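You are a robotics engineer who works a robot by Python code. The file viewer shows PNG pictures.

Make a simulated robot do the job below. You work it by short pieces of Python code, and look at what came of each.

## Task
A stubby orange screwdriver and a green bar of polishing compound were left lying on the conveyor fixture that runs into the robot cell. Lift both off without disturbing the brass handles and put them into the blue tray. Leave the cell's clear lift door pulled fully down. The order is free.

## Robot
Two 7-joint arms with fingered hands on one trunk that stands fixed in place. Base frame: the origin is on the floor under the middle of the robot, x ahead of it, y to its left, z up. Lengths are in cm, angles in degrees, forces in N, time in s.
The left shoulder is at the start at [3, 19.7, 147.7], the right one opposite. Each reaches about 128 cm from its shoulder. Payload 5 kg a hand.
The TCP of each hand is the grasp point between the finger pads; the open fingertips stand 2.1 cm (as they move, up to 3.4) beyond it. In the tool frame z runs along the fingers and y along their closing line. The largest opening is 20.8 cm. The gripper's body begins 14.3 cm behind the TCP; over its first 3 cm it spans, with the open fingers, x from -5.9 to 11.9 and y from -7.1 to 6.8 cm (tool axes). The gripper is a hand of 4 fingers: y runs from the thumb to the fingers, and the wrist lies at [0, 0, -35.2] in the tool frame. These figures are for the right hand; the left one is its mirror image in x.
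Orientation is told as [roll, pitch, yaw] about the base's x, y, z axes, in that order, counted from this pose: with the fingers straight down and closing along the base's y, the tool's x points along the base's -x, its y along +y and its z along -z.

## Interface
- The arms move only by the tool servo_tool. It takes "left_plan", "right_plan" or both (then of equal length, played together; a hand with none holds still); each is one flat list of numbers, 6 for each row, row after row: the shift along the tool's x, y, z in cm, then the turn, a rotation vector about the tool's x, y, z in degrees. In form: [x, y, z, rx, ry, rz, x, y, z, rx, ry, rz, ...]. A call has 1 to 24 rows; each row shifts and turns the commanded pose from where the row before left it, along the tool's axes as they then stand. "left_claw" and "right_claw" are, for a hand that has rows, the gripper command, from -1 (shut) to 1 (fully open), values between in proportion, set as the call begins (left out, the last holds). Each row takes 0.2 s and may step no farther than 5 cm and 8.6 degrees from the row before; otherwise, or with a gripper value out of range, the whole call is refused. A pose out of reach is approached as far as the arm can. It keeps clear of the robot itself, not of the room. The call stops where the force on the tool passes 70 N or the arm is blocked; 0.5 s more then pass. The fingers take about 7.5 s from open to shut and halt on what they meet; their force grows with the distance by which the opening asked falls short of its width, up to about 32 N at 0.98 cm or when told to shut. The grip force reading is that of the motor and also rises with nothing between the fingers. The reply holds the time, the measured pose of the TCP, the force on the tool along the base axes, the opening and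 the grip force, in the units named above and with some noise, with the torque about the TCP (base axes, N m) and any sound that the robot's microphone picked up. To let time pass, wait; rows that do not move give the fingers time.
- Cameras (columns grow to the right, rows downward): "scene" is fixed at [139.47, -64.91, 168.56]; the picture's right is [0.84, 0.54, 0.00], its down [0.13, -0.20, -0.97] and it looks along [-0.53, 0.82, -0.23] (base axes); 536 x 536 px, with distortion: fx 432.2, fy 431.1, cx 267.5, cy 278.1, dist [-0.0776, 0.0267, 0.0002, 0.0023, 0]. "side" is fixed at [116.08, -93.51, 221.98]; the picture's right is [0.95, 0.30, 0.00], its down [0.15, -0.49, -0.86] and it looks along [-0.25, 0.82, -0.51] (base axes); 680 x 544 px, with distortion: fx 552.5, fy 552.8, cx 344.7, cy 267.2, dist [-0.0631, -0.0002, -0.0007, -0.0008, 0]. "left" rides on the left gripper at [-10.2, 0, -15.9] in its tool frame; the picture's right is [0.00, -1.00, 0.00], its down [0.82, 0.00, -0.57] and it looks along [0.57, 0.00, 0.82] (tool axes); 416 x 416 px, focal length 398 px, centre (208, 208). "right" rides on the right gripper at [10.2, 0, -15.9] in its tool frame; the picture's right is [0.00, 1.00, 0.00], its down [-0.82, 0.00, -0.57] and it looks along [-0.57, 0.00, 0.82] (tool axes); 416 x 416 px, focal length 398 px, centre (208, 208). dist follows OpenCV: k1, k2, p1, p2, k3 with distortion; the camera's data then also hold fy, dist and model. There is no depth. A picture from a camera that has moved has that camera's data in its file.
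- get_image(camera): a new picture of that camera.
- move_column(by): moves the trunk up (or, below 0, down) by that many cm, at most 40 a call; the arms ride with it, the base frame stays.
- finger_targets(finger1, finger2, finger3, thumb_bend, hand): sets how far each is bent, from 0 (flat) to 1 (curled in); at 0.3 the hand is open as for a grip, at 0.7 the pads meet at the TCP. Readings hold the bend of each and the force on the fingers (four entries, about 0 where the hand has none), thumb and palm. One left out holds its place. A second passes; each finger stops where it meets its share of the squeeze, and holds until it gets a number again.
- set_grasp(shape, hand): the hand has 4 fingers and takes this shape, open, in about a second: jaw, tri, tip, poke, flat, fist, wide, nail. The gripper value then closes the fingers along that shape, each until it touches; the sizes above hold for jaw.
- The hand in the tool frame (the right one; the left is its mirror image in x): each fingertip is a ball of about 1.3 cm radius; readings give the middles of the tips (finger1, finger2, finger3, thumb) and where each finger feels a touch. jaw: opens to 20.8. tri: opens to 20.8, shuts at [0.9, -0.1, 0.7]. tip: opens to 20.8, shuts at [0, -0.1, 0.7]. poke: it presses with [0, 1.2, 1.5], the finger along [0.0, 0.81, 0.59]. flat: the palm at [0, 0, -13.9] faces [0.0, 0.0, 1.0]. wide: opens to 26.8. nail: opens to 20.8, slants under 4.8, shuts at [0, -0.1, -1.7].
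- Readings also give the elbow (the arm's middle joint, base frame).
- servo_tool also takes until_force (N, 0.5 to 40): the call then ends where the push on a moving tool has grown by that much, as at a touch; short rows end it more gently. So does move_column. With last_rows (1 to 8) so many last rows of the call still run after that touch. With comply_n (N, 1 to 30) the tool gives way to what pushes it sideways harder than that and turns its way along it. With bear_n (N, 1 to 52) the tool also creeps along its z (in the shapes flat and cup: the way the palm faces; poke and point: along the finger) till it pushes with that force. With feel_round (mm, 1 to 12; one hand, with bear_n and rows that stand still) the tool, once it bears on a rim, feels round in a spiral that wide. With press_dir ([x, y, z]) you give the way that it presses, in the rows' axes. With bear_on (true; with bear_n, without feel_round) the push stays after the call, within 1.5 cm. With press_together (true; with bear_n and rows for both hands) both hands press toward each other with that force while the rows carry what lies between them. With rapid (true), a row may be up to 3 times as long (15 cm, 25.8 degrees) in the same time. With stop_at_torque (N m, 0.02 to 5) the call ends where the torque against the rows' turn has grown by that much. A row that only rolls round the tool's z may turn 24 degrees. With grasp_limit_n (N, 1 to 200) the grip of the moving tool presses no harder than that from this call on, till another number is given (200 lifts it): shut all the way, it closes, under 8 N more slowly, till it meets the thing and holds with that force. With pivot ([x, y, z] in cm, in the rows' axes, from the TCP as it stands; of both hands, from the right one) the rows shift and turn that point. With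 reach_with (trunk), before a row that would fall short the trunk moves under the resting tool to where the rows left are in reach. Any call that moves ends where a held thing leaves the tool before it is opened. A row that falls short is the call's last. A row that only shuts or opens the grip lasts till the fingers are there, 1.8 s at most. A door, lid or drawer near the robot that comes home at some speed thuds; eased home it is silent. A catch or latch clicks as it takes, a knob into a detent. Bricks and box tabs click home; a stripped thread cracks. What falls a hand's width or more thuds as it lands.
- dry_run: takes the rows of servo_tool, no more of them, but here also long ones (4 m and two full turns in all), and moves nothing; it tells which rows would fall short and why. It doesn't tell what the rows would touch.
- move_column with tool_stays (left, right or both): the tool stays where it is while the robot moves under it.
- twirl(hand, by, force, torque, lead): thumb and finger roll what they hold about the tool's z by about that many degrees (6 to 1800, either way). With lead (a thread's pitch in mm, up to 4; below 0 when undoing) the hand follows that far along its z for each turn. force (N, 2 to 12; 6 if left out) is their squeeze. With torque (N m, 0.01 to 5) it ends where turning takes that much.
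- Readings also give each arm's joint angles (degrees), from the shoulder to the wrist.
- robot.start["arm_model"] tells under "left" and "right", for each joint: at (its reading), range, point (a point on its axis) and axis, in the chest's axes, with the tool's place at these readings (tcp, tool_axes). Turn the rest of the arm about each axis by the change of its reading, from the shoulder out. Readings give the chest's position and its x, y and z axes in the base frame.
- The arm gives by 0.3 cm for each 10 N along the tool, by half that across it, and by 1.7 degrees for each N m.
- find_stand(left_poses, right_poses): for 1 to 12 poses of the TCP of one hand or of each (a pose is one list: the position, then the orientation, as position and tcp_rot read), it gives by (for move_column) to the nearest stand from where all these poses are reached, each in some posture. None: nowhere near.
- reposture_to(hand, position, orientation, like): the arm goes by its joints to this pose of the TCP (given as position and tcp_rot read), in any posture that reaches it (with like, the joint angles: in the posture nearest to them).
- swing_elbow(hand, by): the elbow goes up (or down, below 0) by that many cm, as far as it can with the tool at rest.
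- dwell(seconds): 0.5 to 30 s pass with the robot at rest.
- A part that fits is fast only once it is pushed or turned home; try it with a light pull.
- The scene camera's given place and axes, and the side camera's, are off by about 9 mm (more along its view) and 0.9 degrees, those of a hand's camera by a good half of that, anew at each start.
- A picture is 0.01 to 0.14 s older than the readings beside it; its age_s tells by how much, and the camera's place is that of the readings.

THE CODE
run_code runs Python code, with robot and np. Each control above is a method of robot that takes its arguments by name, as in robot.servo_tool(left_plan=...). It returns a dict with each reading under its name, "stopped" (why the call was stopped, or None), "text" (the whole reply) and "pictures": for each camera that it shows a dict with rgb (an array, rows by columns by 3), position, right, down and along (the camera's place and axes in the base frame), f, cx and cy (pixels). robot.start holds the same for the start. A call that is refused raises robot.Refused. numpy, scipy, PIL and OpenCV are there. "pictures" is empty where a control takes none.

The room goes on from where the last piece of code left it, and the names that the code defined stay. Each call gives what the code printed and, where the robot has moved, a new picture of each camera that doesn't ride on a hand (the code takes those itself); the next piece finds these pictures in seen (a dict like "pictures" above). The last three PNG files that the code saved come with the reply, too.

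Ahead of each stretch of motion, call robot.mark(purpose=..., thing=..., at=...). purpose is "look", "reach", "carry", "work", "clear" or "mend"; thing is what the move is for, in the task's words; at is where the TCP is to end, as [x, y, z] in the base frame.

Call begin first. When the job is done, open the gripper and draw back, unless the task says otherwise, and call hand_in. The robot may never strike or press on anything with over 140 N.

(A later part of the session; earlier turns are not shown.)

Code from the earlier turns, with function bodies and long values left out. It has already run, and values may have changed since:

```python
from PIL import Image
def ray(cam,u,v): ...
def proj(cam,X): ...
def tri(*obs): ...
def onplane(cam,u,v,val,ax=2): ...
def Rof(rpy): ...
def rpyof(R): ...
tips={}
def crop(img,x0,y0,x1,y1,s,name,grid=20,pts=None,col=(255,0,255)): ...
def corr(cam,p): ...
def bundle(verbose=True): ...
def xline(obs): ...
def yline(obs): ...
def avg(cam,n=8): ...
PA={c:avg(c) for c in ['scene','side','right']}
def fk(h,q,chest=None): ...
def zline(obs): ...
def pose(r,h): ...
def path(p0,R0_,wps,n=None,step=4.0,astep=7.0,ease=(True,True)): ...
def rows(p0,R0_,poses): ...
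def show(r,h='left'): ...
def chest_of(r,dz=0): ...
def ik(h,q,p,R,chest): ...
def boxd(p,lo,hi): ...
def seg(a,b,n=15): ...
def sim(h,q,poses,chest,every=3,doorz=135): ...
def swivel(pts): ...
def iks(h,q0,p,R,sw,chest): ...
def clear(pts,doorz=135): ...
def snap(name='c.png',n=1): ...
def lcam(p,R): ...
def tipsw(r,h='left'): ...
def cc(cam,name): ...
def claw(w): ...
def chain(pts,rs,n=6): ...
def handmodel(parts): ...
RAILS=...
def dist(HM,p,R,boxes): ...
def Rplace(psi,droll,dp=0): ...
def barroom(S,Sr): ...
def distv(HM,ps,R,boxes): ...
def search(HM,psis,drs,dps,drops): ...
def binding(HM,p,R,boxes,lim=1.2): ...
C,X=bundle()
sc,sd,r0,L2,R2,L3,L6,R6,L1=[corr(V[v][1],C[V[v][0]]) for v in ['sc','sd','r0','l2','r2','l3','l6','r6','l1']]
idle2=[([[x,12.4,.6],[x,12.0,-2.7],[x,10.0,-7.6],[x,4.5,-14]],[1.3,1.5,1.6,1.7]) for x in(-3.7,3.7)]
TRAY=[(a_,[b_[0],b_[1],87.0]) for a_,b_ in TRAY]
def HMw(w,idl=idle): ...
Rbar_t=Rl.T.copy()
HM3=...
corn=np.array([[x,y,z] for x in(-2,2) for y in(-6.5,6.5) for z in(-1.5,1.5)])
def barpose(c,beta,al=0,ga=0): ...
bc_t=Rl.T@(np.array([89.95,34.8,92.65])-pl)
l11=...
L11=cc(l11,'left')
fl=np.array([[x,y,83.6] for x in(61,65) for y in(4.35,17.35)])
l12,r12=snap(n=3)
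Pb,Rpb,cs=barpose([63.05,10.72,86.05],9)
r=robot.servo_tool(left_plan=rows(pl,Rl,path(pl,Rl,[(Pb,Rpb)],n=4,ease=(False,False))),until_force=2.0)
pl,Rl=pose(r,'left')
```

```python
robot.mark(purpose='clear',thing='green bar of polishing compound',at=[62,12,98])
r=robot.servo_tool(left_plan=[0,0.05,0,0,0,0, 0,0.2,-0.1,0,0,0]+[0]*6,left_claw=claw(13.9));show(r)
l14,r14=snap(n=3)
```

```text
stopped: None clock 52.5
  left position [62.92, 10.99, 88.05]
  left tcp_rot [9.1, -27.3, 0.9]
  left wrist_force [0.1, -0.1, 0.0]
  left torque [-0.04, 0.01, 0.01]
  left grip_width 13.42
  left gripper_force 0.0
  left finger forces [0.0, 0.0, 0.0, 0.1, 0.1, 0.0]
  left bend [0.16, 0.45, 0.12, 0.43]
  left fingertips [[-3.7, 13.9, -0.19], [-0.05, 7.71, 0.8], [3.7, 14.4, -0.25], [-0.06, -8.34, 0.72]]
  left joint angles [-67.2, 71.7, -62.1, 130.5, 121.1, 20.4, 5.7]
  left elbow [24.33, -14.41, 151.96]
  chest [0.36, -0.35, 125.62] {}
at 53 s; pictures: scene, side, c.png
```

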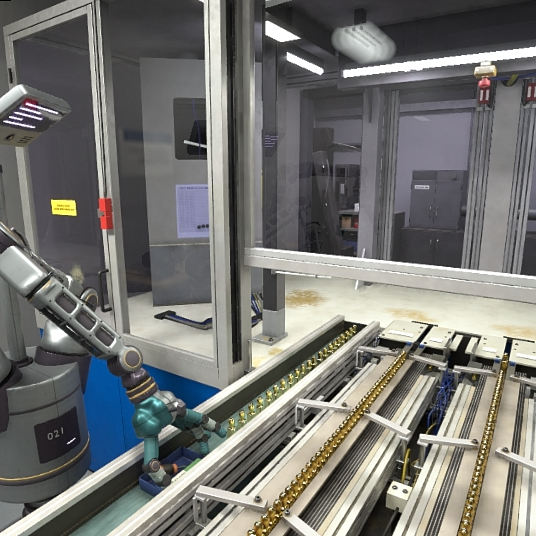

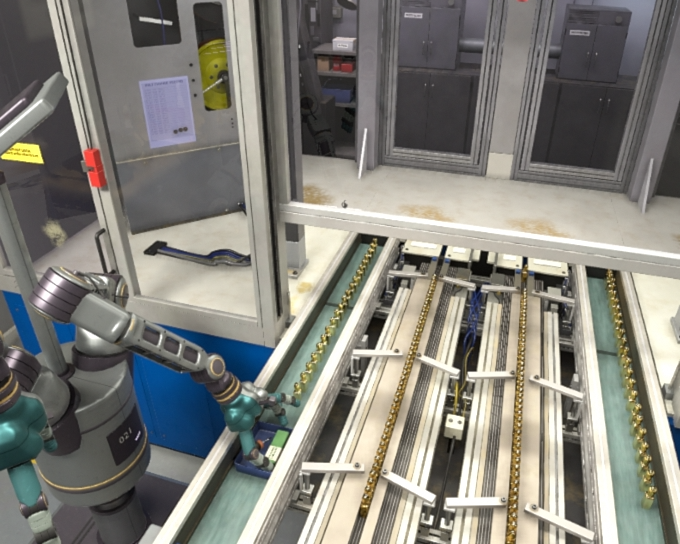

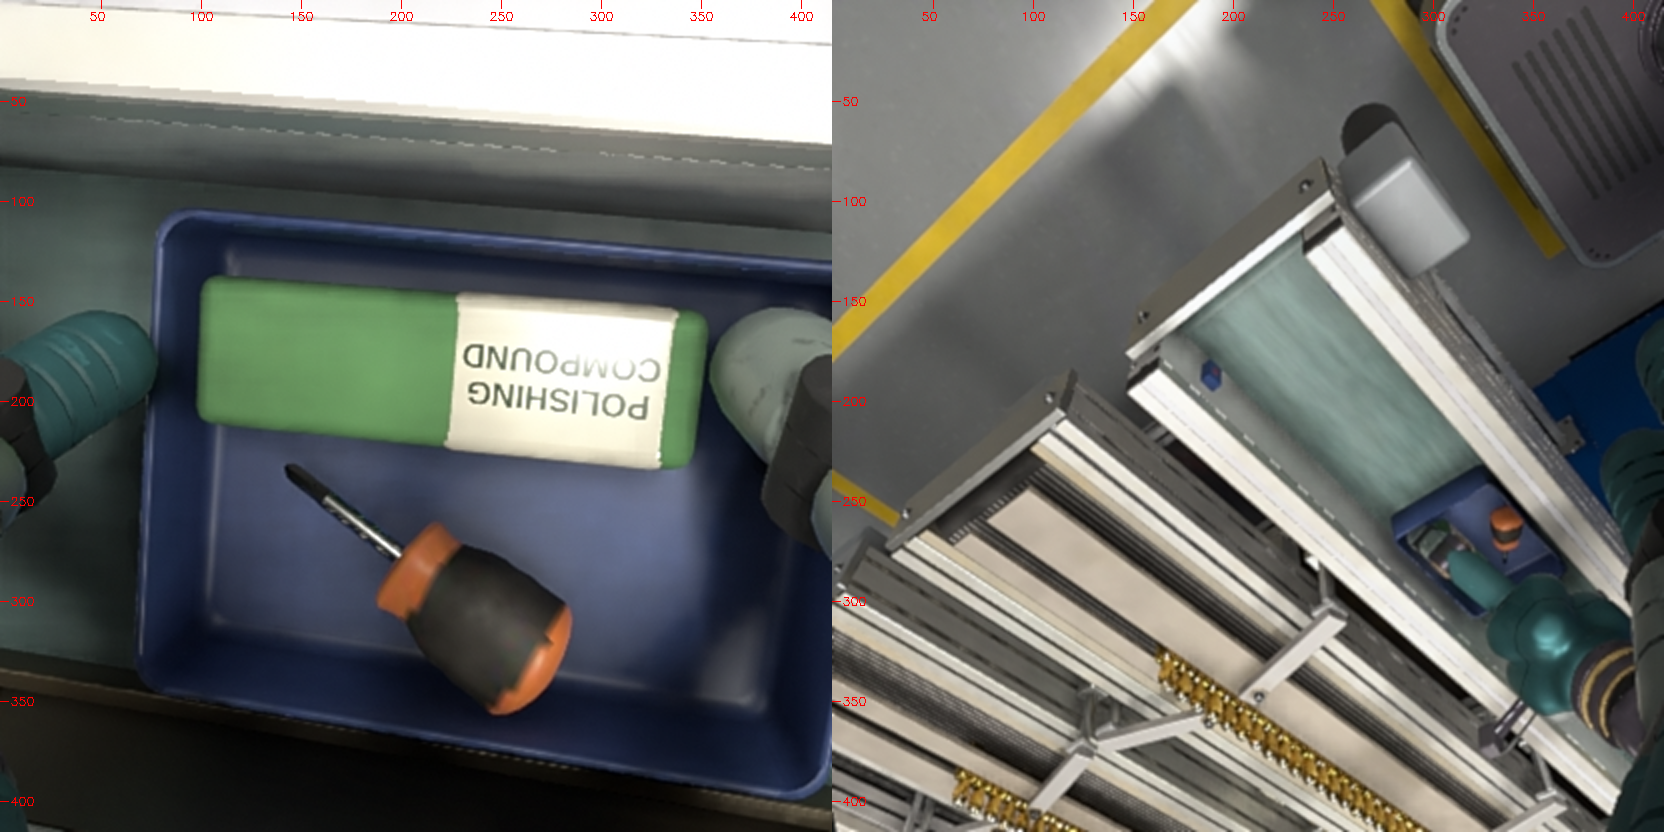

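```python
print('rail TL',tri((sc,244,247.5),(sd,279,204)))
print('rail BL',tri((sc,243.5,264.5),(sd,279,221)))
print('bottom front',xline([(sc,270,268.5),(sc,390,284.5),(sc,510,299),(sd,290,222.5),(sd,380,235),(sd,650,273.8)]))
print('groove',xline([(sc,270,257.2),(sc,390,271.3),(sc,510,285.7),(sd,290,212),(sd,430,231.5),(sd,650,263)]))
print('top front',xline([(sc,270,250.5),(sc,390,263),(sc,510,276.3),(sd,290,205.5),(sd,430,224.3),(sd,650,255)]))
print('top back',xline([(sc,270,247.7),(sc,390,260),(sc,510,272.7),(sd,295,201),(sd,430,219),(sd,650,249.5)]))
print('refl',[ (yy,proj(sc,tips['right'][:3]*[1,-1,1]+[0,2*yy,0]).round(1).tolist()) for yy in (64,65,66,67)])
print('refl side',[ (yy,proj(sd,tips['right'][:3]*[1,-1,1]+[0,2*yy,0]).round(1).tolist()) for yy in (64,65,66,67)])
print('stop top',tri((sc,248.5,339.5),(sd,287.5,291)))
g=lambda im:(255*(im/255.)**0.55).astype(np.uint8)
a=crop(g(PA['scene']['rgb']),295,175,355,220,12,None,10)
b=crop(g(PA['side']['rgb']),310,95,370,140,12,None,10)
a2=crop(PA['scene']['rgb'],220,325,280,385,12,None,10)
b2=crop(PA['side']['rgb'],260,278,320,338,12,None,10)
Image.fromarray(np.vstack([np.hstack([a,b]),np.hstack([a2,b2])])).save('a.png')
```

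```text
rail TL (array([ 45.45,  64.64, 141.94]), [0.01, 0.01])
rail BL (array([ 45.02,  64.73, 135.33]), [0.04, 0.04])
bottom front (array([ 65.59, 135.07]), array([ 0.13,  0.15, -0.27,  0.19,  0.03, -0.22]))
groove (array([ 65.01, 139.28]), array([-0.03, -0.01,  0.03,  0.02, -0.01, -0.01]))
top front (array([ 64.99, 141.86]), array([ 0.07, -0.06, -0.01,  0.1 , -0.01, -0.08]))
top back (array([ 67.93, 142.27]), array([ 0.03, -0.01, -0.02,  0.03, -0.02, -0.02]))
refl [(64, [[310.2, 202.6], [317.7, 203.0], [325.4, 203.2]]), (65, [[312.3, 202.3], [319.7, 202.7], [327.4, 203.0]]), (66, [[314.3, 202.1], [321.6, 202.5], [329.3, 202.8]]), (67, [[316.3, 201.9], [323.5, 202.3], [331.2, 202.5]])]
refl side [(64, [[332.4, 126.9], [341.3, 127.9], [350.5, 128.8]]), (65, [[333.9, 125.4], [342.8, 126.4], [351.9, 127.3]]), (66, [[335.5, 123.9], [344.3, 125.0], [353.3, 125.8]]), (67, [[337.0, 122.5], [345.7, 123.5], [354.7, 124.3]])]
stop top (array([ 45.61,  66.78, 104.44]), [0.13, 0.13])
at 53 s; pictures: a.png
```

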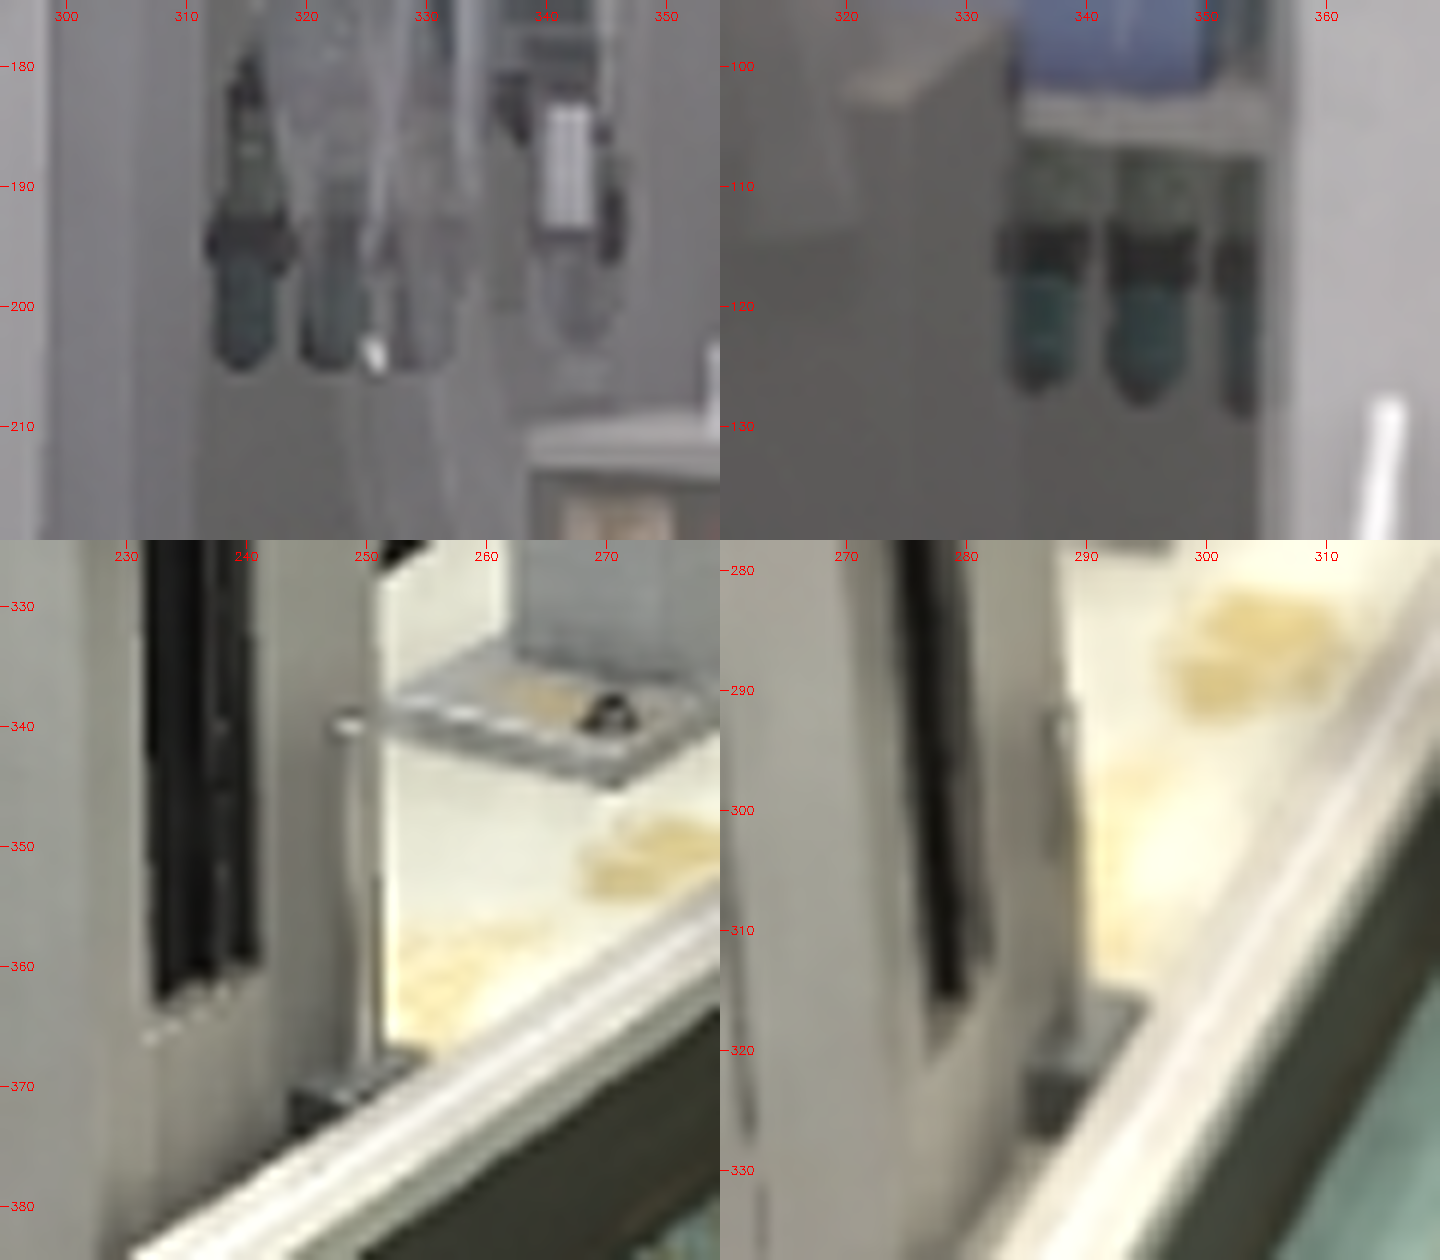

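```python
pl,Rl=pose(r,'left');ch=chest_of(r)
Rd=Rof([92,0,0])
La=path(pl,Rl,[(pl+[-0.3,0,4.5],Rl),(pl+[0.5,2.5,11],[16,-25,1])],n=6)
q1=sim('left',r['left_joint angles'],La,ch,2)
Lb=path(*La[-1],[([78,56,138.6],Rd)],n=18)
q2=sim('left',q1,Lb,ch,2)
Lc=path(*Lb[-1],[([78,63.9,138.6],Rd),([78,63.9,107],Rd)],n=12)
q3=sim('left',q2,Lc,ch,2)
print([float(round(dist(HM3,p,R,TRAY+RAILS),1)) for p,R in La],dist(HMw(20.8,idle2),*La[-1],TRAY+RAILS))
print(robot.dry_run(left_plan=rows(pl,Rl,La[1::2]+Lb[1::2]+Lc[1::2]))['text'])
```

```text
0 [63. 11. 89.] q [-67.  70. -62. 131. 120.  20.   6.] el [ 25. -14. 153.] wr [ 47.   5. 120.] e0.0 wall 32.8 door 60.7
2 [63. 11. 94.] q [-66.  58. -59. 131. 107.   8.  12.] el [ 24.  -7. 160.] wr [ 47.   5. 125.] e0.0 wall 32.8 door 60.3
4 [63. 13. 98.] q [-51.  40. -38. 128. 111. -20.  -2.] el [ 26.   8. 167.] wr [ 49.   4. 129.] e0.0 wall 32.8 door 58.6
5 [63. 13. 99.] q [-50.  38. -37. 127. 113. -22.  -5.] el [ 26.   9. 167.] wr [ 49.   4. 130.] e0.0 wall 32.8 door 57.9
0 [ 64.  14. 100.] q [-49.  38. -36. 126. 115. -25.  -8.] el [ 26.  10. 167.] wr [ 50.   4. 130.] e0.0 wall 32.8 door 57.2
2 [ 65.  19. 104.] q [-47.  36. -34. 121. 120. -37. -18.] el [ 26.  12. 167.] wr [ 53.   4. 133.] e0.0 wall 32.8 door 54.3
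4 [ 67.  24. 109.] q [-46.  36. -35. 115. 122. -48. -27.] el [ 26.  12. 167.] wr [ 57.   4. 136.] e0.0 wall 32.8 door 47.6
6 [ 69.  29. 114.] q [-45.  38. -37. 109. 122. -57. -34.] el [ 28.  12. 166.] wr [ 61.   5. 138.] e0.0 wall 32.1 door 40.5
8 [ 71.  35. 119.] q [-44.  41. -39. 103. 120. -64. -40.] el [ 29.  11. 165.] wr [ 64.   6. 139.] e0.0 wall 30.1 door 33.4
10 [ 73.  40. 124.] q [-42.  44. -42.  98. 117. -69. -45.] el [ 31.  10. 164.] wr [ 68.   9. 139.] e0.0 wall 29.1 door 26.5
12 [ 74.  45. 129.] q [-40.  47. -46.  92. 113. -73. -50.] el [ 34.  10. 162.] wr [ 72.  12. 139.] e0.0 wall 29.1 door 19.7
14 [ 76.  51. 134.] q [-36.  51. -49.  87. 108. -75. -54.] el [ 36.  10. 159.] wr [ 75.  16. 138.] e0.0 wall 30.2 door 13.5
16 [ 78.  55. 138.] q [-33.  54. -52.  82. 104. -76. -57.] el [ 39.  10. 157.] wr [ 77.  20. 138.] e0.0 wall 31.7 door 8.9
17 [ 78.  56. 139.] q [-32.  54. -53.  80. 103. -76. -58.] el [ 39.  11. 156.] wr [ 78.  21. 137.] e0.0 wall 32.0 door 8.0
0 [ 78.  58. 139.] q [-31.  54. -53.  80. 103. -75. -58.] el [ 39.  11. 156.] wr [ 78.  23. 137.] e0.0 wall 32.0 door 6.2
2 [ 78.  64. 139.] q [-27.  53. -54.  79. 101. -71. -58.] el [ 40.  14. 156.] wr [ 78.  29. 137.] e0.0 wall 32.0 door 0.1
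4 [ 78.  64. 136.] q [-26.  55. -54.  80. 101. -71. -56.] el [ 41.  14. 155.] wr [ 78.  29. 135.] e0.0 wall 32.0 door 0.1
6 [ 78.  64. 130.] q [-24.  59. -53.  81. 101. -70. -50.] el [ 43.  14. 152.] wr [ 78.  29. 129.] e0.0 wall 32.0 door 5.1
8 [ 78.  64. 120.] q [-20.  66. -51.  80. 103. -70. -43.] el [ 46.  13. 146.] wr [ 78.  29. 119.] e0.0 wall 32.0 door 14.9
10 [ 78.  64. 109.] q [-16.  75. -48.  77. 104. -70. -38.] el [ 49.  14. 138.] wr [ 78.  29. 108.] e0.0 wall 32.0 door 25.6
11 [ 78.  64. 107.] q [-14.  77. -48.  75. 104. -70. -37.] el [ 50.  14. 136.] wr [ 78.  29. 106.] e0.0 wall 32.0 door 28.0
[0.5, 1.5, 2.3, 2.6, 3.2, 3.7] 2.591491882274386
every row is in reach
left fingertips at the last pose, as now bent (base frame): [[81.6, 63.0, 121.0], [77.9, 64.3, 114.9], [74.2, 62.9, 121.5], [78.0, 64.7, 98.7]]
at 53 s; pictures: scene, side
```

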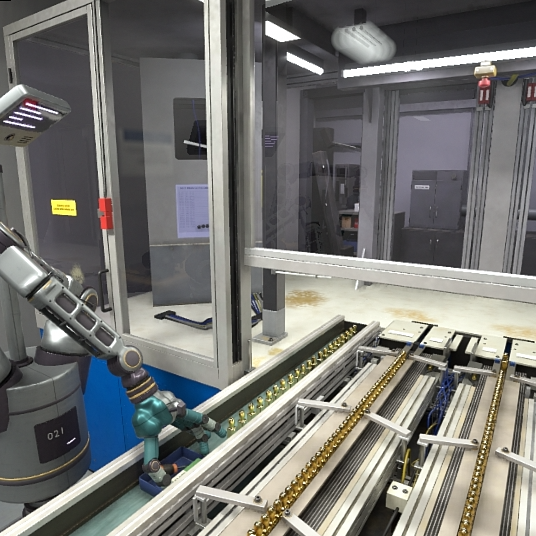

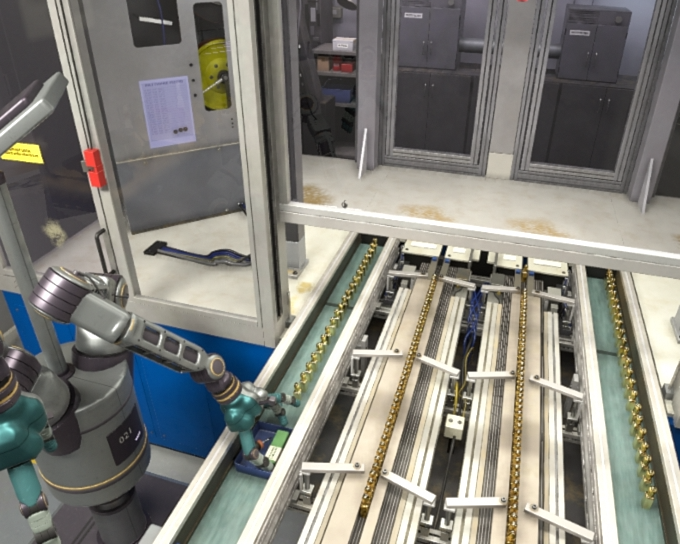

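```python
q0=np.array(r['left_joint angles'])
off=pl-fk('left',q0,ch)[0][-1]
qa,_,_=ik('left',q0,pl+[-0.2,0,3.5]-off,Rl,ch);print(qa,off)
for t in np.linspace(0,1,11):
    pts,Rt,_=fk('left',qa+(q2-qa)*t,ch);print(round(t,1),pts[-1].round(1),rpyof(Rt).round(0),round(dist(HM3,pts[-1],Rt,TRAY+RAILS),1),round(dist(HMw(20.8,idle2),pts[-1],Rt,TRAY+RAILS),1))
```

```text
[-67.6   64.39 -61.83 131.23 114.22  15.16   8.07] [ 0.2   0.28 -0.35]
0.0 [62.5 10.7 91.9] [  9. -27.   1.] 2.1 1.2
0.1 [67.5 15.  94.2] [ 19. -29.  -6.] -1.6 -1.7
0.2 [72.1 19.5 97.2] [ 30. -28. -13.] -0.1 -1.0
0.3 [ 76.2  24.3 100.9] [ 40. -27. -18.] 4.6 3.3
0.4 [ 79.4  29.3 105.2] [ 50. -23. -21.] 9.2 7.3
0.5 [ 81.8  34.3 110.2] [ 59. -19. -23.] 11.3 8.3
0.6 [ 83.2  39.3 115.6] [ 67. -15. -22.] 14.0 11.4
0.7 [ 83.6  44.1 121.3] [ 74. -11. -19.] 18.1 14.9
0.8 [ 82.8  48.6 127.1] [ 81.  -6. -14.] 23.5 20.0
0.9 [ 80.9  52.6 132.9] [87. -3. -8.] 29.0 26.1
1.0 [ 78.   56.  138.6] [92. -0. -0.] 34.4 32.7
at 53 s; pictures: none, as the robot has not moved
```

```python
La=path(pl,Rl,[(pl+[-0.2,0.1,3.5],Rl),([63.8,14.5,100],[22,-30,-7])],n=7)
q1=sim('left',r['left_joint angles'],La,ch,1)
Lb=path(*La[-1],[([70,29,113],[50,-23,-16]),([76.5,47,130.5],[80,-7,-7]),([78,56,138.6],Rd)],n=19)
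q2=sim('left',q1,Lb,ch,3)
cl=[float(round(dist(HM3,p,R,TRAY+RAILS),1)) for p,R in La];print(cl,dist(HMw(20.8,idle2),*La[-1],TRAY+RAILS))
d=robot.dry_run(left_plan=rows(pl,Rl,La+Lb[::2]));print(d['text'])
if 'every row' in d['text'] and min(cl)>0:
    robot.mark(purpose='clear',thing='green bar of polishing compound',at=[63.8,14.5,100])
    r=robot.servo_tool(left_plan=rows(pl,Rl,La));show(r)
    if not r['stopped']:
        robot.mark(purpose='reach',thing='clear lift door',at=[78,63.9,138.6])
        r=robot.set_grasp(shape='jaw',hand='left');show(r)
    l15,r15=snap(n=3)
```

```text
0 [63. 11. 89.] q [-67.  71. -62. 130. 120.  20.   6.] el [ 25. -14. 153.] wr [ 47.   5. 120.] e0.0 wall 32.8 door 60.7
1 [63. 11. 91.] q [-67.  67. -62. 131. 117.  18.   7.] el [ 24. -13. 155.] wr [ 47.   5. 122.] e0.0 wall 32.8 door 60.3
2 [63. 11. 93.] q [-68.  63. -62. 131. 113.  13.   8.] el [ 23. -11. 158.] wr [ 47.   5. 124.] e0.0 wall 32.8 door 60.6
3 [63. 12. 95.] q [-70.  60. -62. 131. 109.   7.  10.] el [ 21. -10. 160.] wr [ 46.   4. 125.] e0.0 wall 32.8 door 60.7
4 [63. 13. 98.] q [-70.  57. -61. 132. 106.   1.  10.] el [ 21.  -8. 162.] wr [ 46.   3. 127.] e0.0 wall 32.8 door 60.1
5 [64. 14. 99.] q [-70.  54. -60. 132. 105.  -3.   8.] el [ 20.  -6. 163.] wr [ 46.   3. 128.] e0.0 wall 32.8 door 59.4
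6 [ 64.  14. 100.] q [-70.  53. -60. 131. 104.  -5.   7.] el [ 20.  -5. 163.] wr [ 46.   3. 128.] e0.0 wall 32.8 door 58.9
0 [ 64.  15. 101.] q [-68.  50. -58. 131. 105.  -9.   5.] el [ 21.  -3. 164.] wr [ 46.   3. 129.] e0.0 wall 32.8 door 58.2
3 [ 67.  22. 107.] q [-62.  44. -53. 126. 111. -26. -12.] el [ 22.   2. 166.] wr [ 50.   4. 132.] e0.0 wall 32.8 door 50.8
6 [ 70.  29. 113.] q [-61.  45. -56. 120. 111. -36. -22.] el [ 24.   2. 166.] wr [ 54.   6. 134.] e0.0 wall 32.8 door 41.1
9 [ 73.  36. 120.] q [-55.  48. -56. 109. 116. -49. -35.] el [ 27.   3. 164.] wr [ 61.   7. 136.] e0.0 wall 31.2 door 31.5
12 [ 76.  43. 127.] q [-49.  53. -59.  98. 116. -59. -45.] el [ 32.   2. 160.] wr [ 68.  10. 137.] e0.0 wall 30.8 door 22.1
15 [ 77.  51. 134.] q [-42.  58. -62.  88. 114. -66. -54.] el [ 37.   4. 157.] wr [ 74.  16. 137.] e0.0 wall 31.3 door 13.3
18 [ 78.  56. 139.] q [-36.  60. -64.  81. 113. -69. -60.] el [ 40.   6. 154.] wr [ 78.  21. 137.] e0.0 wall 32.0 door 8.0
[0.5, 1.2, 2.3, 2.3, 2.9, 3.6, 4.1] 2.8260993072993155
every row is in reach
left fingertips at the last pose, as now bent (base frame): [[81.6, 55.1, 152.6], [77.9, 56.3, 146.5], [74.2, 55.0, 153.1], [77.9, 56.7, 130.3]]
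stopped: None clock 54.5
  left position [63.66, 14.34, 100.22]
  left tcp_rot [21.8, -30.0, -6.9]
  left wrist_force [-0.4, -0.5, 0.1]
  left torque [-0.01, 0.04, 0.0]
  left grip_width 13.8
  left gripper_force 0.1
  left finger forces [0.0, 0.0, 0.0, 0.1, 0.0, 0.0]
  left bend [0.0, 0.43, 0.0, 0.43]
  left fingertips [[-3.65, 16.45, -2.01], [-0.02, 8.23, 0.81], [3.71, 16.37, -1.91], [-0.06, -8.34, 0.72]]
  left joint angles [-69.7, 51.4, -58.8, 131.9, 103.5, -6.2, 8.0]
  left elbow [19.85, -3.63, 164.09]
  chest [0.35, -0.32, 125.61] {}
stopped: None clock 55.4
  left position [63.63, 14.34, 100.26]
  left tcp_rot [21.9, -30.0, -6.9]
  left wrist_force [0.1, -0.1, 0.7]
  left torque [0.01, 0.03, 0.01]
  left grip_width 20.59
  left gripper_force 0.1
  left finger forces [0.1, 0.0, 0.0, 0.0, 0.0, 0.0]
  left bend [0.29, 0.31, 0.29, 0.31]
  left fingertips [[-3.68, 11.86, 0.77], [-0.09, 11.5, 0.82], [3.68, 11.79, 0.78], [0.04, -11.51, 0.66]]
  left joint angles [-69.8, 51.5, -58.9, 131.9, 103.5, -6.2, 8.0]
  left elbow [19.85, -3.63, 164.09]
  chest [0.35, -0.32, 125.62] {}
at 55 s; pictures: scene, side, c.png
```

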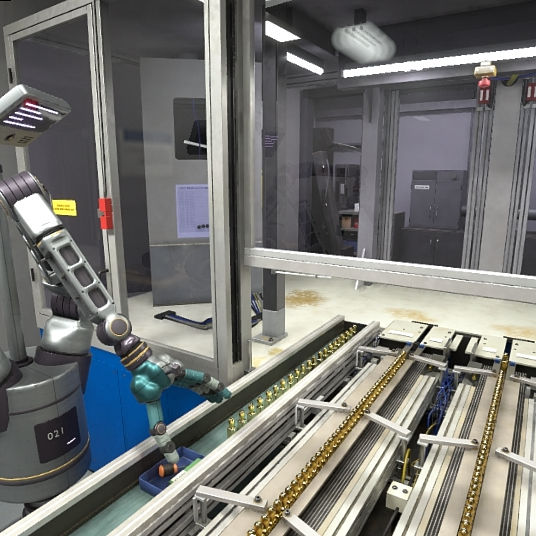

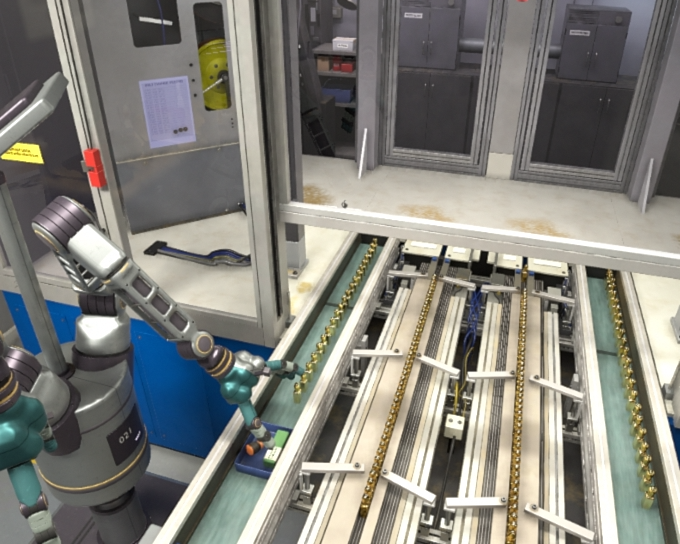

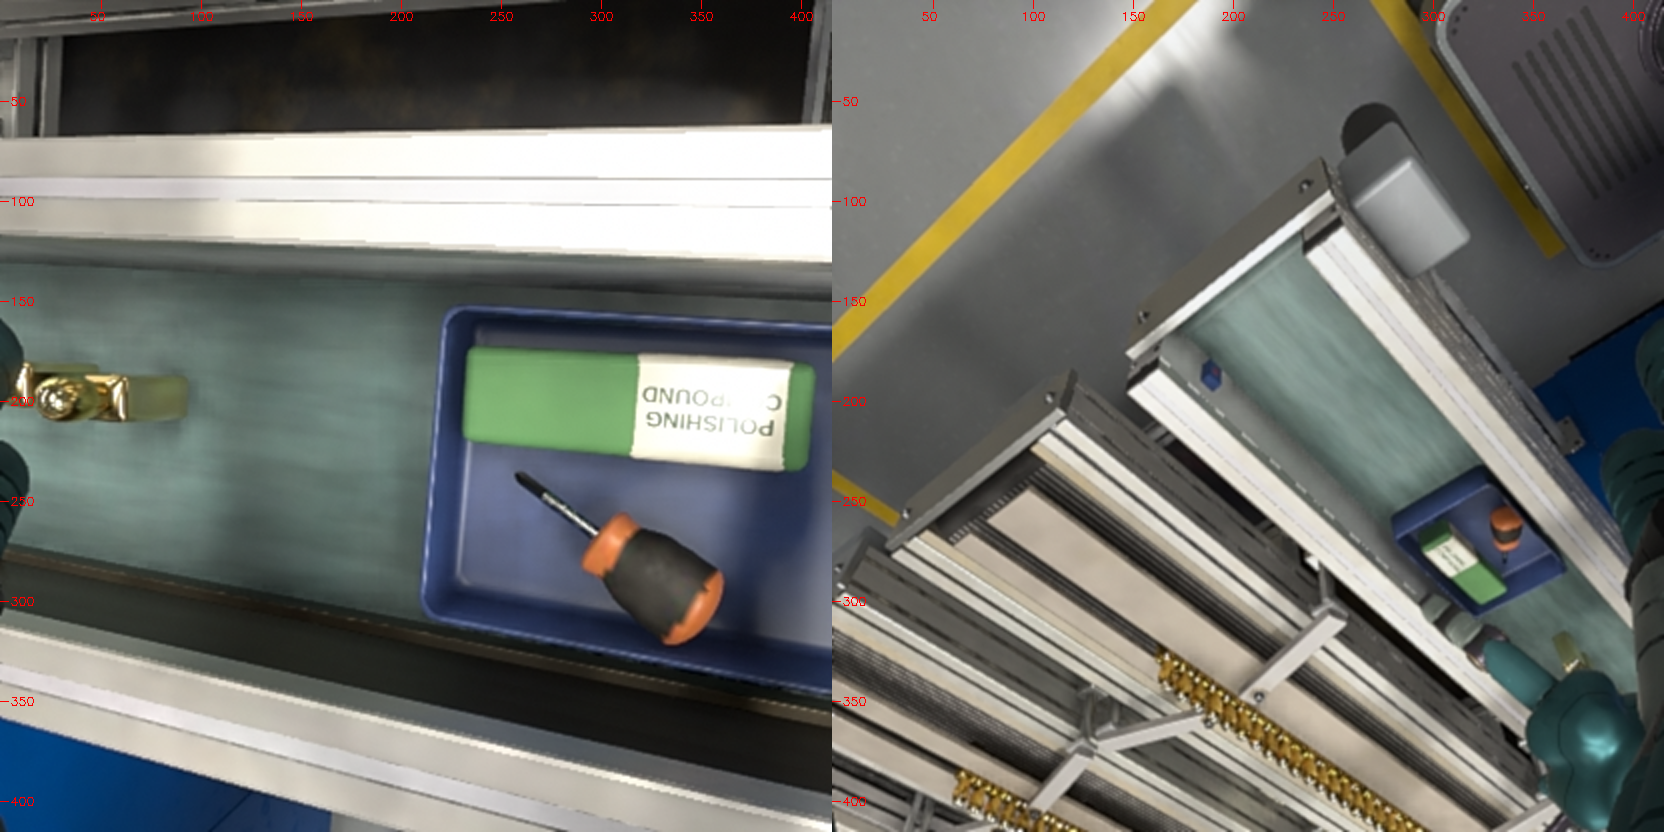

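```python
pl,Rl=pose(r,'left')
Lb=path(pl,Rl,[([69.5,28.5,113.5],[50,-23,-16]),([76.5,47.5,132],[81,-7,-7]),([78,58,138.6],Rd)],n=20)
cl=[float(round(dist(HMw(20.8,idle2),p,R,TRAY+RAILS),1)) for p,R in Lb];print(cl)
assert min(cl)>1.5
r=robot.servo_tool(left_plan=rows(pl,Rl,Lb),left_claw=claw(10));show(r)
rd16=r
l16=avg('left',5);L16=cc(l16,'left')
_=crop(l16['rgb'],0,0,416,416,3,'a.png',20,proj(L16,[[x,64.9,z] for x in(84,78,70,60,46) for z in(135.2,142)]))
```

```text
[3.3, 3.9, 5.0, 6.4, 7.8, 9.4, 10.9, 12.6, 14.4, 16.4, 18.5, 20.5, 22.6, 24.6, 26.6, 28.4, 29.8, 31.2, 32.3, 32.7]
stopped: None clock 59.9
  left position [78.14, 57.77, 138.41]
  left tcp_rot [92.3, 0.2, -0.3]
  left wrist_force [0.4, 0.3, -0.1]
  left torque [0.04, -0.01, -0.03]
  left grip_width 10.05
  left gripper_force 0.0
  left finger forces [0.0, 0.0, 0.1, 0.1, 0.0, 0.0]
  left bend [0.51, 0.51, 0.51, 0.51]
  left fingertips [[-3.73, 6.31, 0.91], [-0.06, 6.32, 0.97], [3.73, 6.27, 0.87], [0.04, -6.61, 0.59]]
  left joint angles [-36.1, 60.0, -65.1, 81.4, 111.6, -67.5, -59.9]
  left elbow [39.46, 6.91, 154.07]
  chest [0.34, -0.08, 125.53] {}
at 60 s; pictures: scene, side, a.png
```

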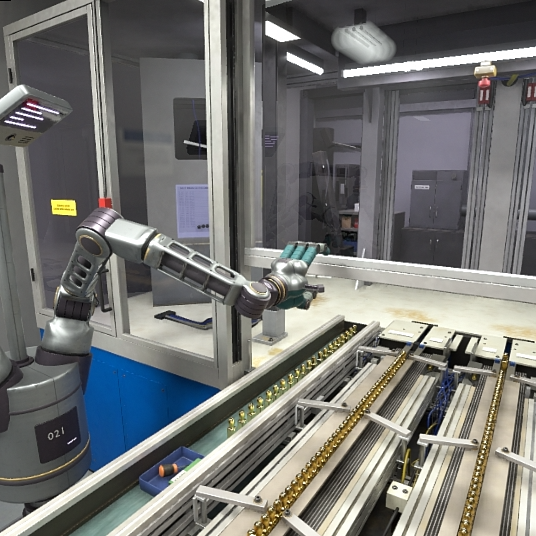

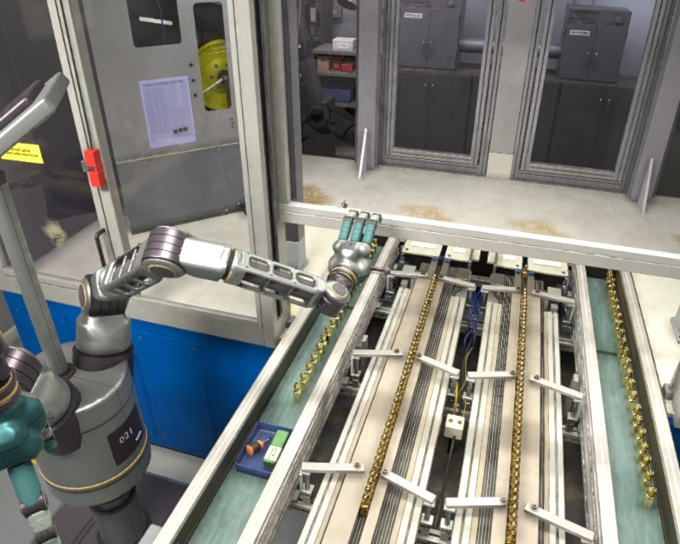

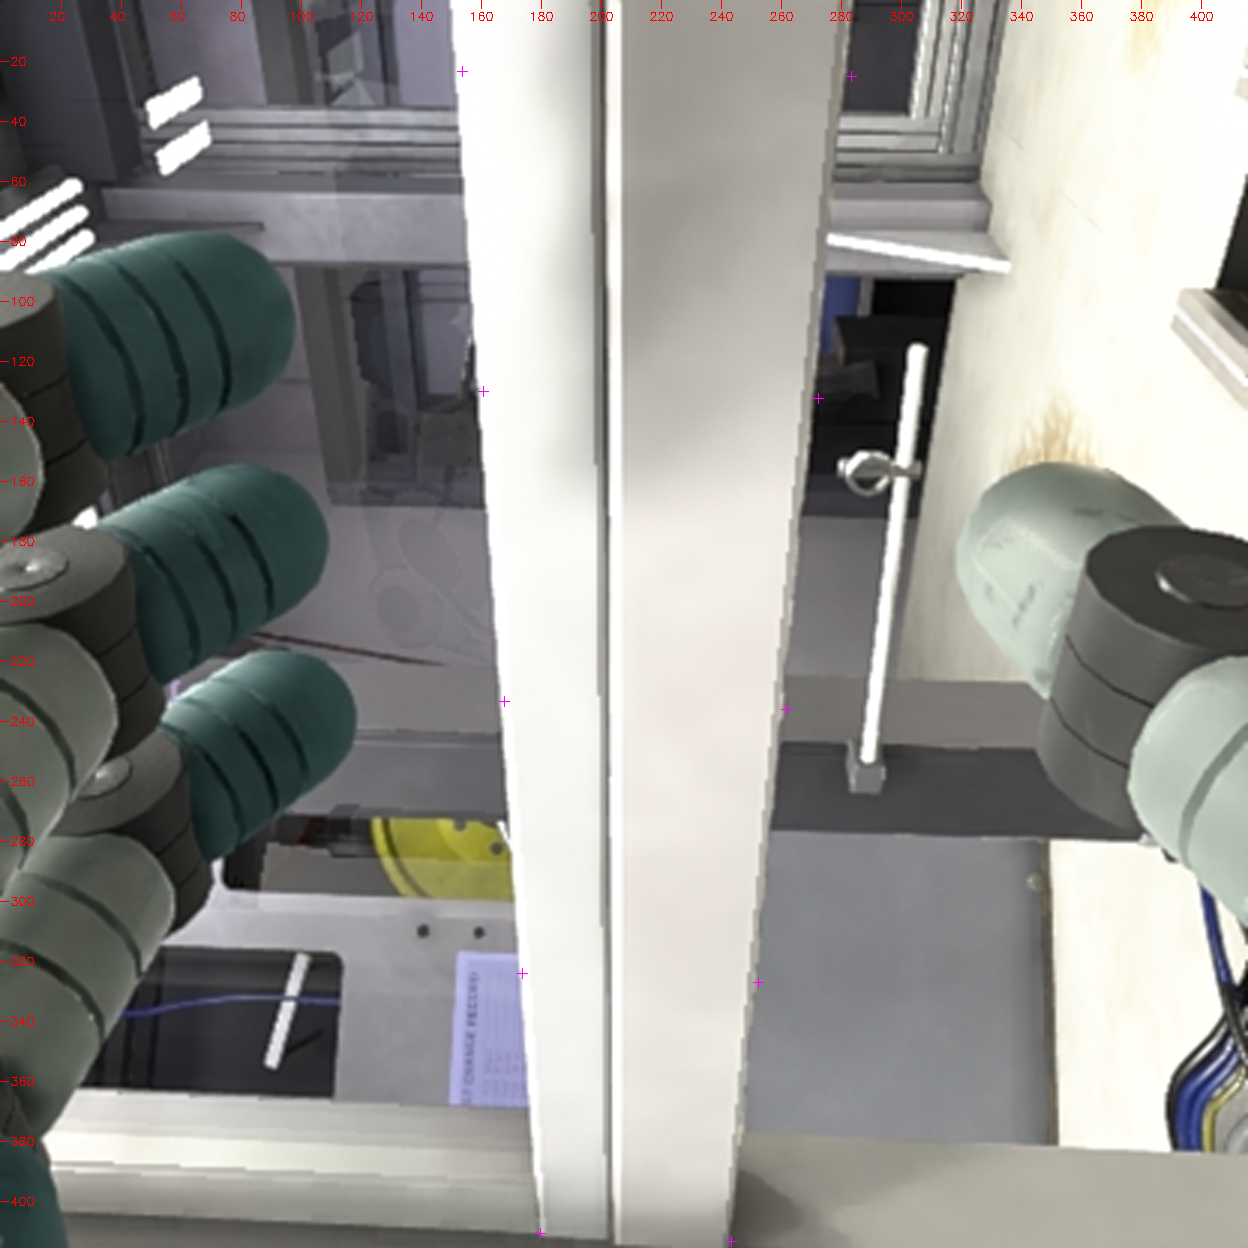

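```python
print('ring',tri((sc,316,276),(sd,344,206),(L16,301,156)))
print('top',xline([(sc,270,250.5),(sc,390,263),(sc,510,276.3),(sd,290,205.5),(sd,650,255),(L16,150,0),(L16,179,400)]))
print('bot',xline([(sc,270,268.5),(sc,390,284.5),(sc,510,299),(sd,290,222.5),(sd,650,273.8),(L16,282,0),(L16,242,400)]))
pl,Rl=pose(r,'left')
robot.mark(purpose='reach',thing='clear lift door',at=[78,64.1,138.8])
L=path(pl,Rl,[([78,63.2,138.8],Rd)],n=4,ease=(False,False))+path([78,63.2,138.8],Rd,[([78,64.8,138.8],Rd)],n=7,ease=(False,False))
r=robot.servo_tool(left_plan=rows(pl,Rl,L),until_force=3,left_claw=claw(8.8));show(r);print(tipsw(r))
l17=avg('left',3)
_=crop(l17['rgb'],0,0,416,416,3,'a.png',20)
```

```text
ring (array([ 56.53, 104.44, 124.59]), [0.31, 0.3, 0.03])
top (array([ 64.66, 141.97]), array([ 0.12, -0.01,  0.03,  0.05, -0.13, -0.08,  0.02]))
bot (array([ 65.07, 135.31]), array([ 0.23,  0.26, -0.17,  0.15, -0.26, -0.06, -0.15]))
stopped: stopped in row 11 (left hand): the force on the tool changed by as much as was asked; the commanded pose now lies on the row's line, as far along as the tool got clock 64.1
  left position [77.92, 64.44, 138.93]
  left tcp_rot [92.1, -0.1, -0.3]
  left wrist_force [-0.1, -1.5, 0.2]
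  left torque [0.07, 0.0, 0.0]
  left grip_width 8.77
  left gripper_force 0.1
  left finger forces [0.1, 0.0, 0.8, 0.0, 0.0, 0.0]
  left bend [0.53, 0.53, 0.53, 0.53]
  left fingertips [[-3.72, 5.67, 0.8], [-0.03, 5.72, 0.8], [3.7, 5.73, 0.82], [0.05, -5.88, 0.62]]
  left joint angles [-31.6, 58.6, -66.2, 80.1, 109.5, -63.4, -59.5]
  left elbow [40.64, 10.3, 153.99]
  chest [0.35, -0.07, 125.53] {'left_touch': [None, None, [4.17, 5.68, 2.39], None]}
[[ 81.63  65.01 144.63]
 [ 77.94  65.03 144.68]
 [ 74.21  65.07 144.68]
 [ 77.88  65.28 133.08]]
at 64 s; pictures: scene, side, a.png
```

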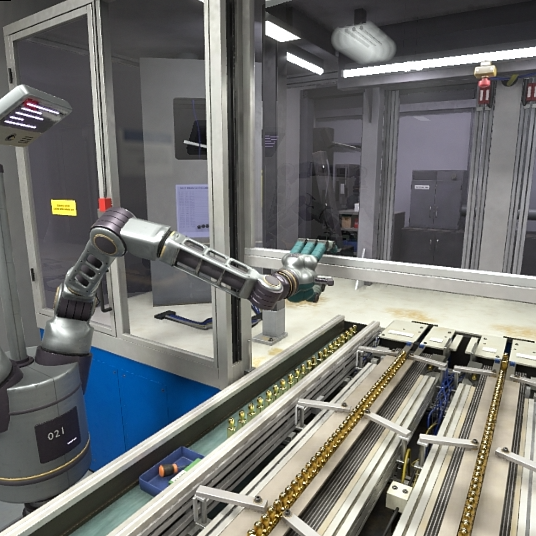

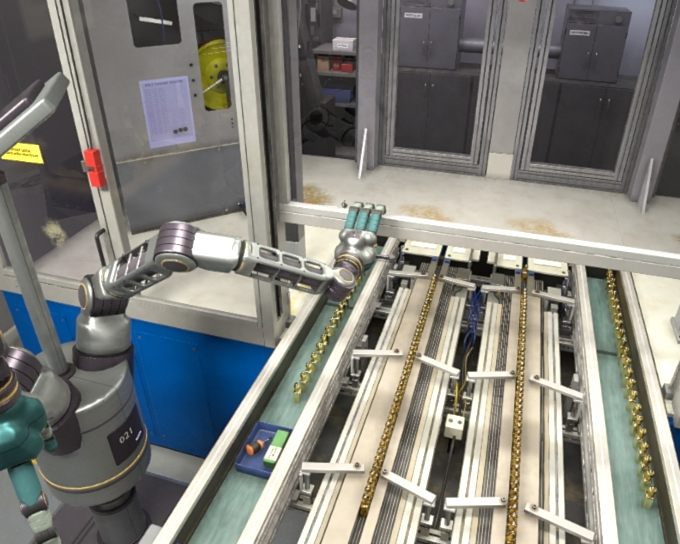

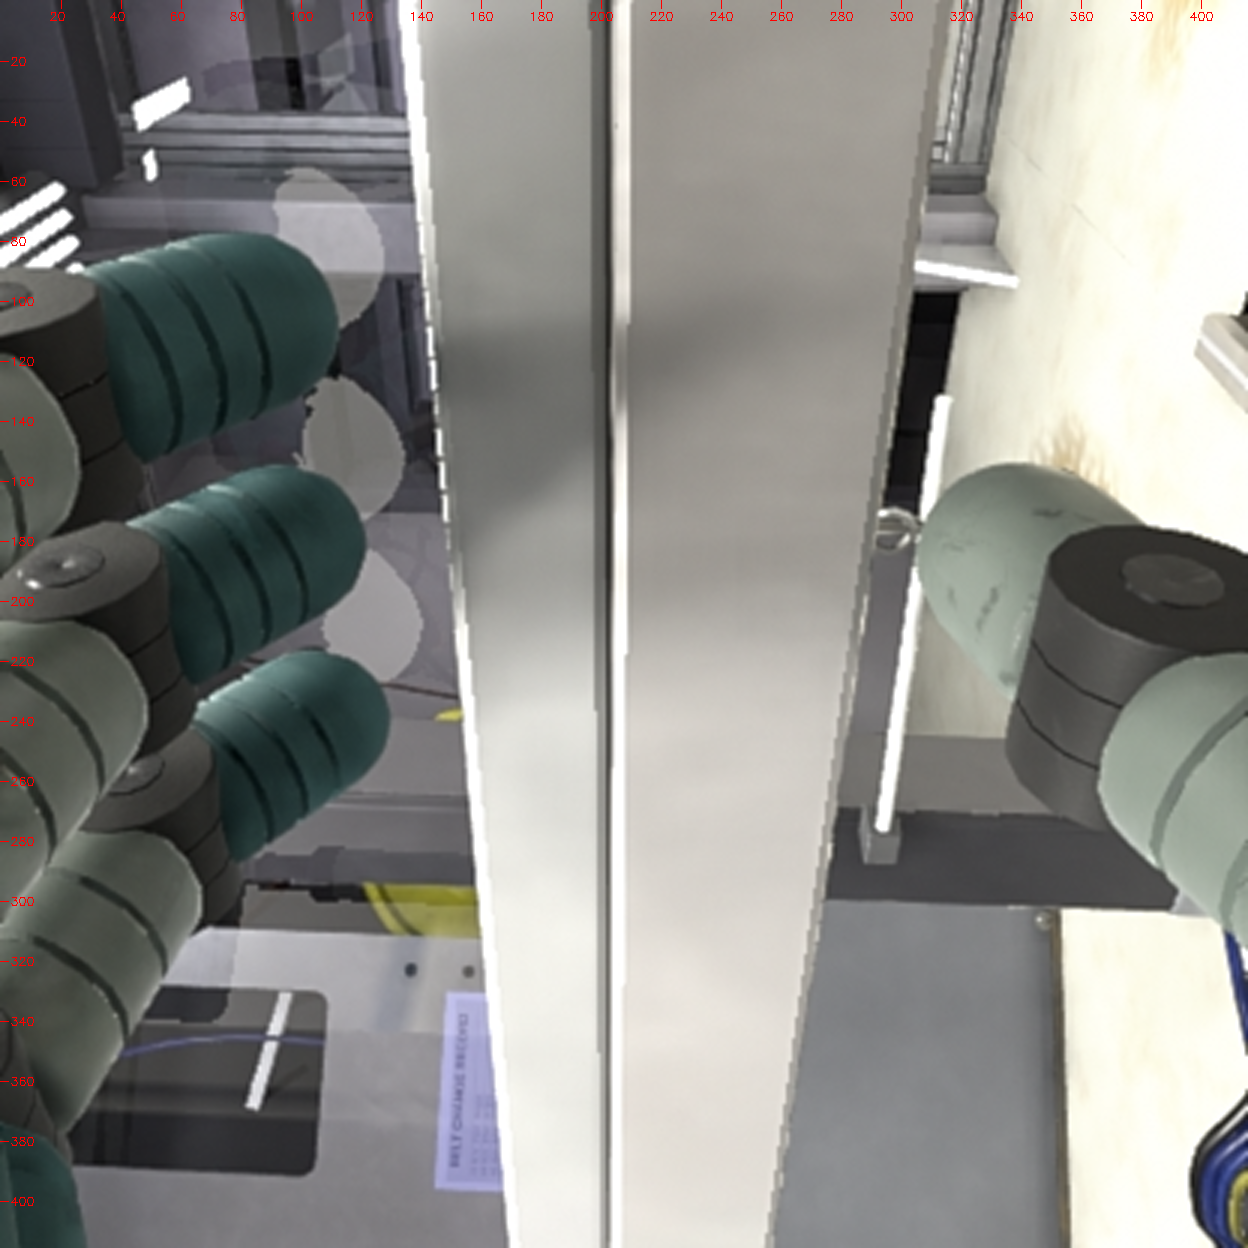

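```python
r=robot.servo_tool(left_plan=[0,-0.2,-0.03,0,0,0]+[0]*6*3,left_claw=-1,grasp_limit_n=20);show(r);print(tipsw(r))
l18=avg('left',3)
_=crop(l18['rgb'],0,0,416,416,2,'a.png',20)
```

```text
stopped: None clock 65.3
  left position [77.97, 64.27, 138.97]
  left tcp_rot [92.2, -0.1, -0.3]
  left wrist_force [1.0, -2.1, 1.6]
  left torque [0.13, 0.03, 0.02]
  left grip_width 6.48
  left gripper_force 3.4
  left finger forces [1.0, 1.1, 2.2, 0.0, 1.5, 0.0]
  left bend [0.58, 0.58, 0.58, 0.57]
  left fingertips [[-3.74, 4.46, 0.87], [0.02, 4.44, 0.88], [3.69, 4.4, 0.81], [-0.03, -5.09, 0.61]]
  left joint angles [-31.6, 58.7, -66.1, 80.1, 109.5, -63.4, -59.4]
  left elbow [40.68, 10.41, 154.07]
  chest [0.34, -0.09, 125.54] {'left_touch': [[-3.57, 3.31, 1.2], [0.18, 3.46, 1.41], [3.97, 3.98, 1.97], [0.01, -3.7, 0.6]]}
[[ 81.71  64.95 143.47]
 [ 77.95  64.98 143.44]
 [ 74.28  64.93 143.39]
 [ 78.01  65.07 133.91]]
at 65 s; pictures: scene, side, a.png
```

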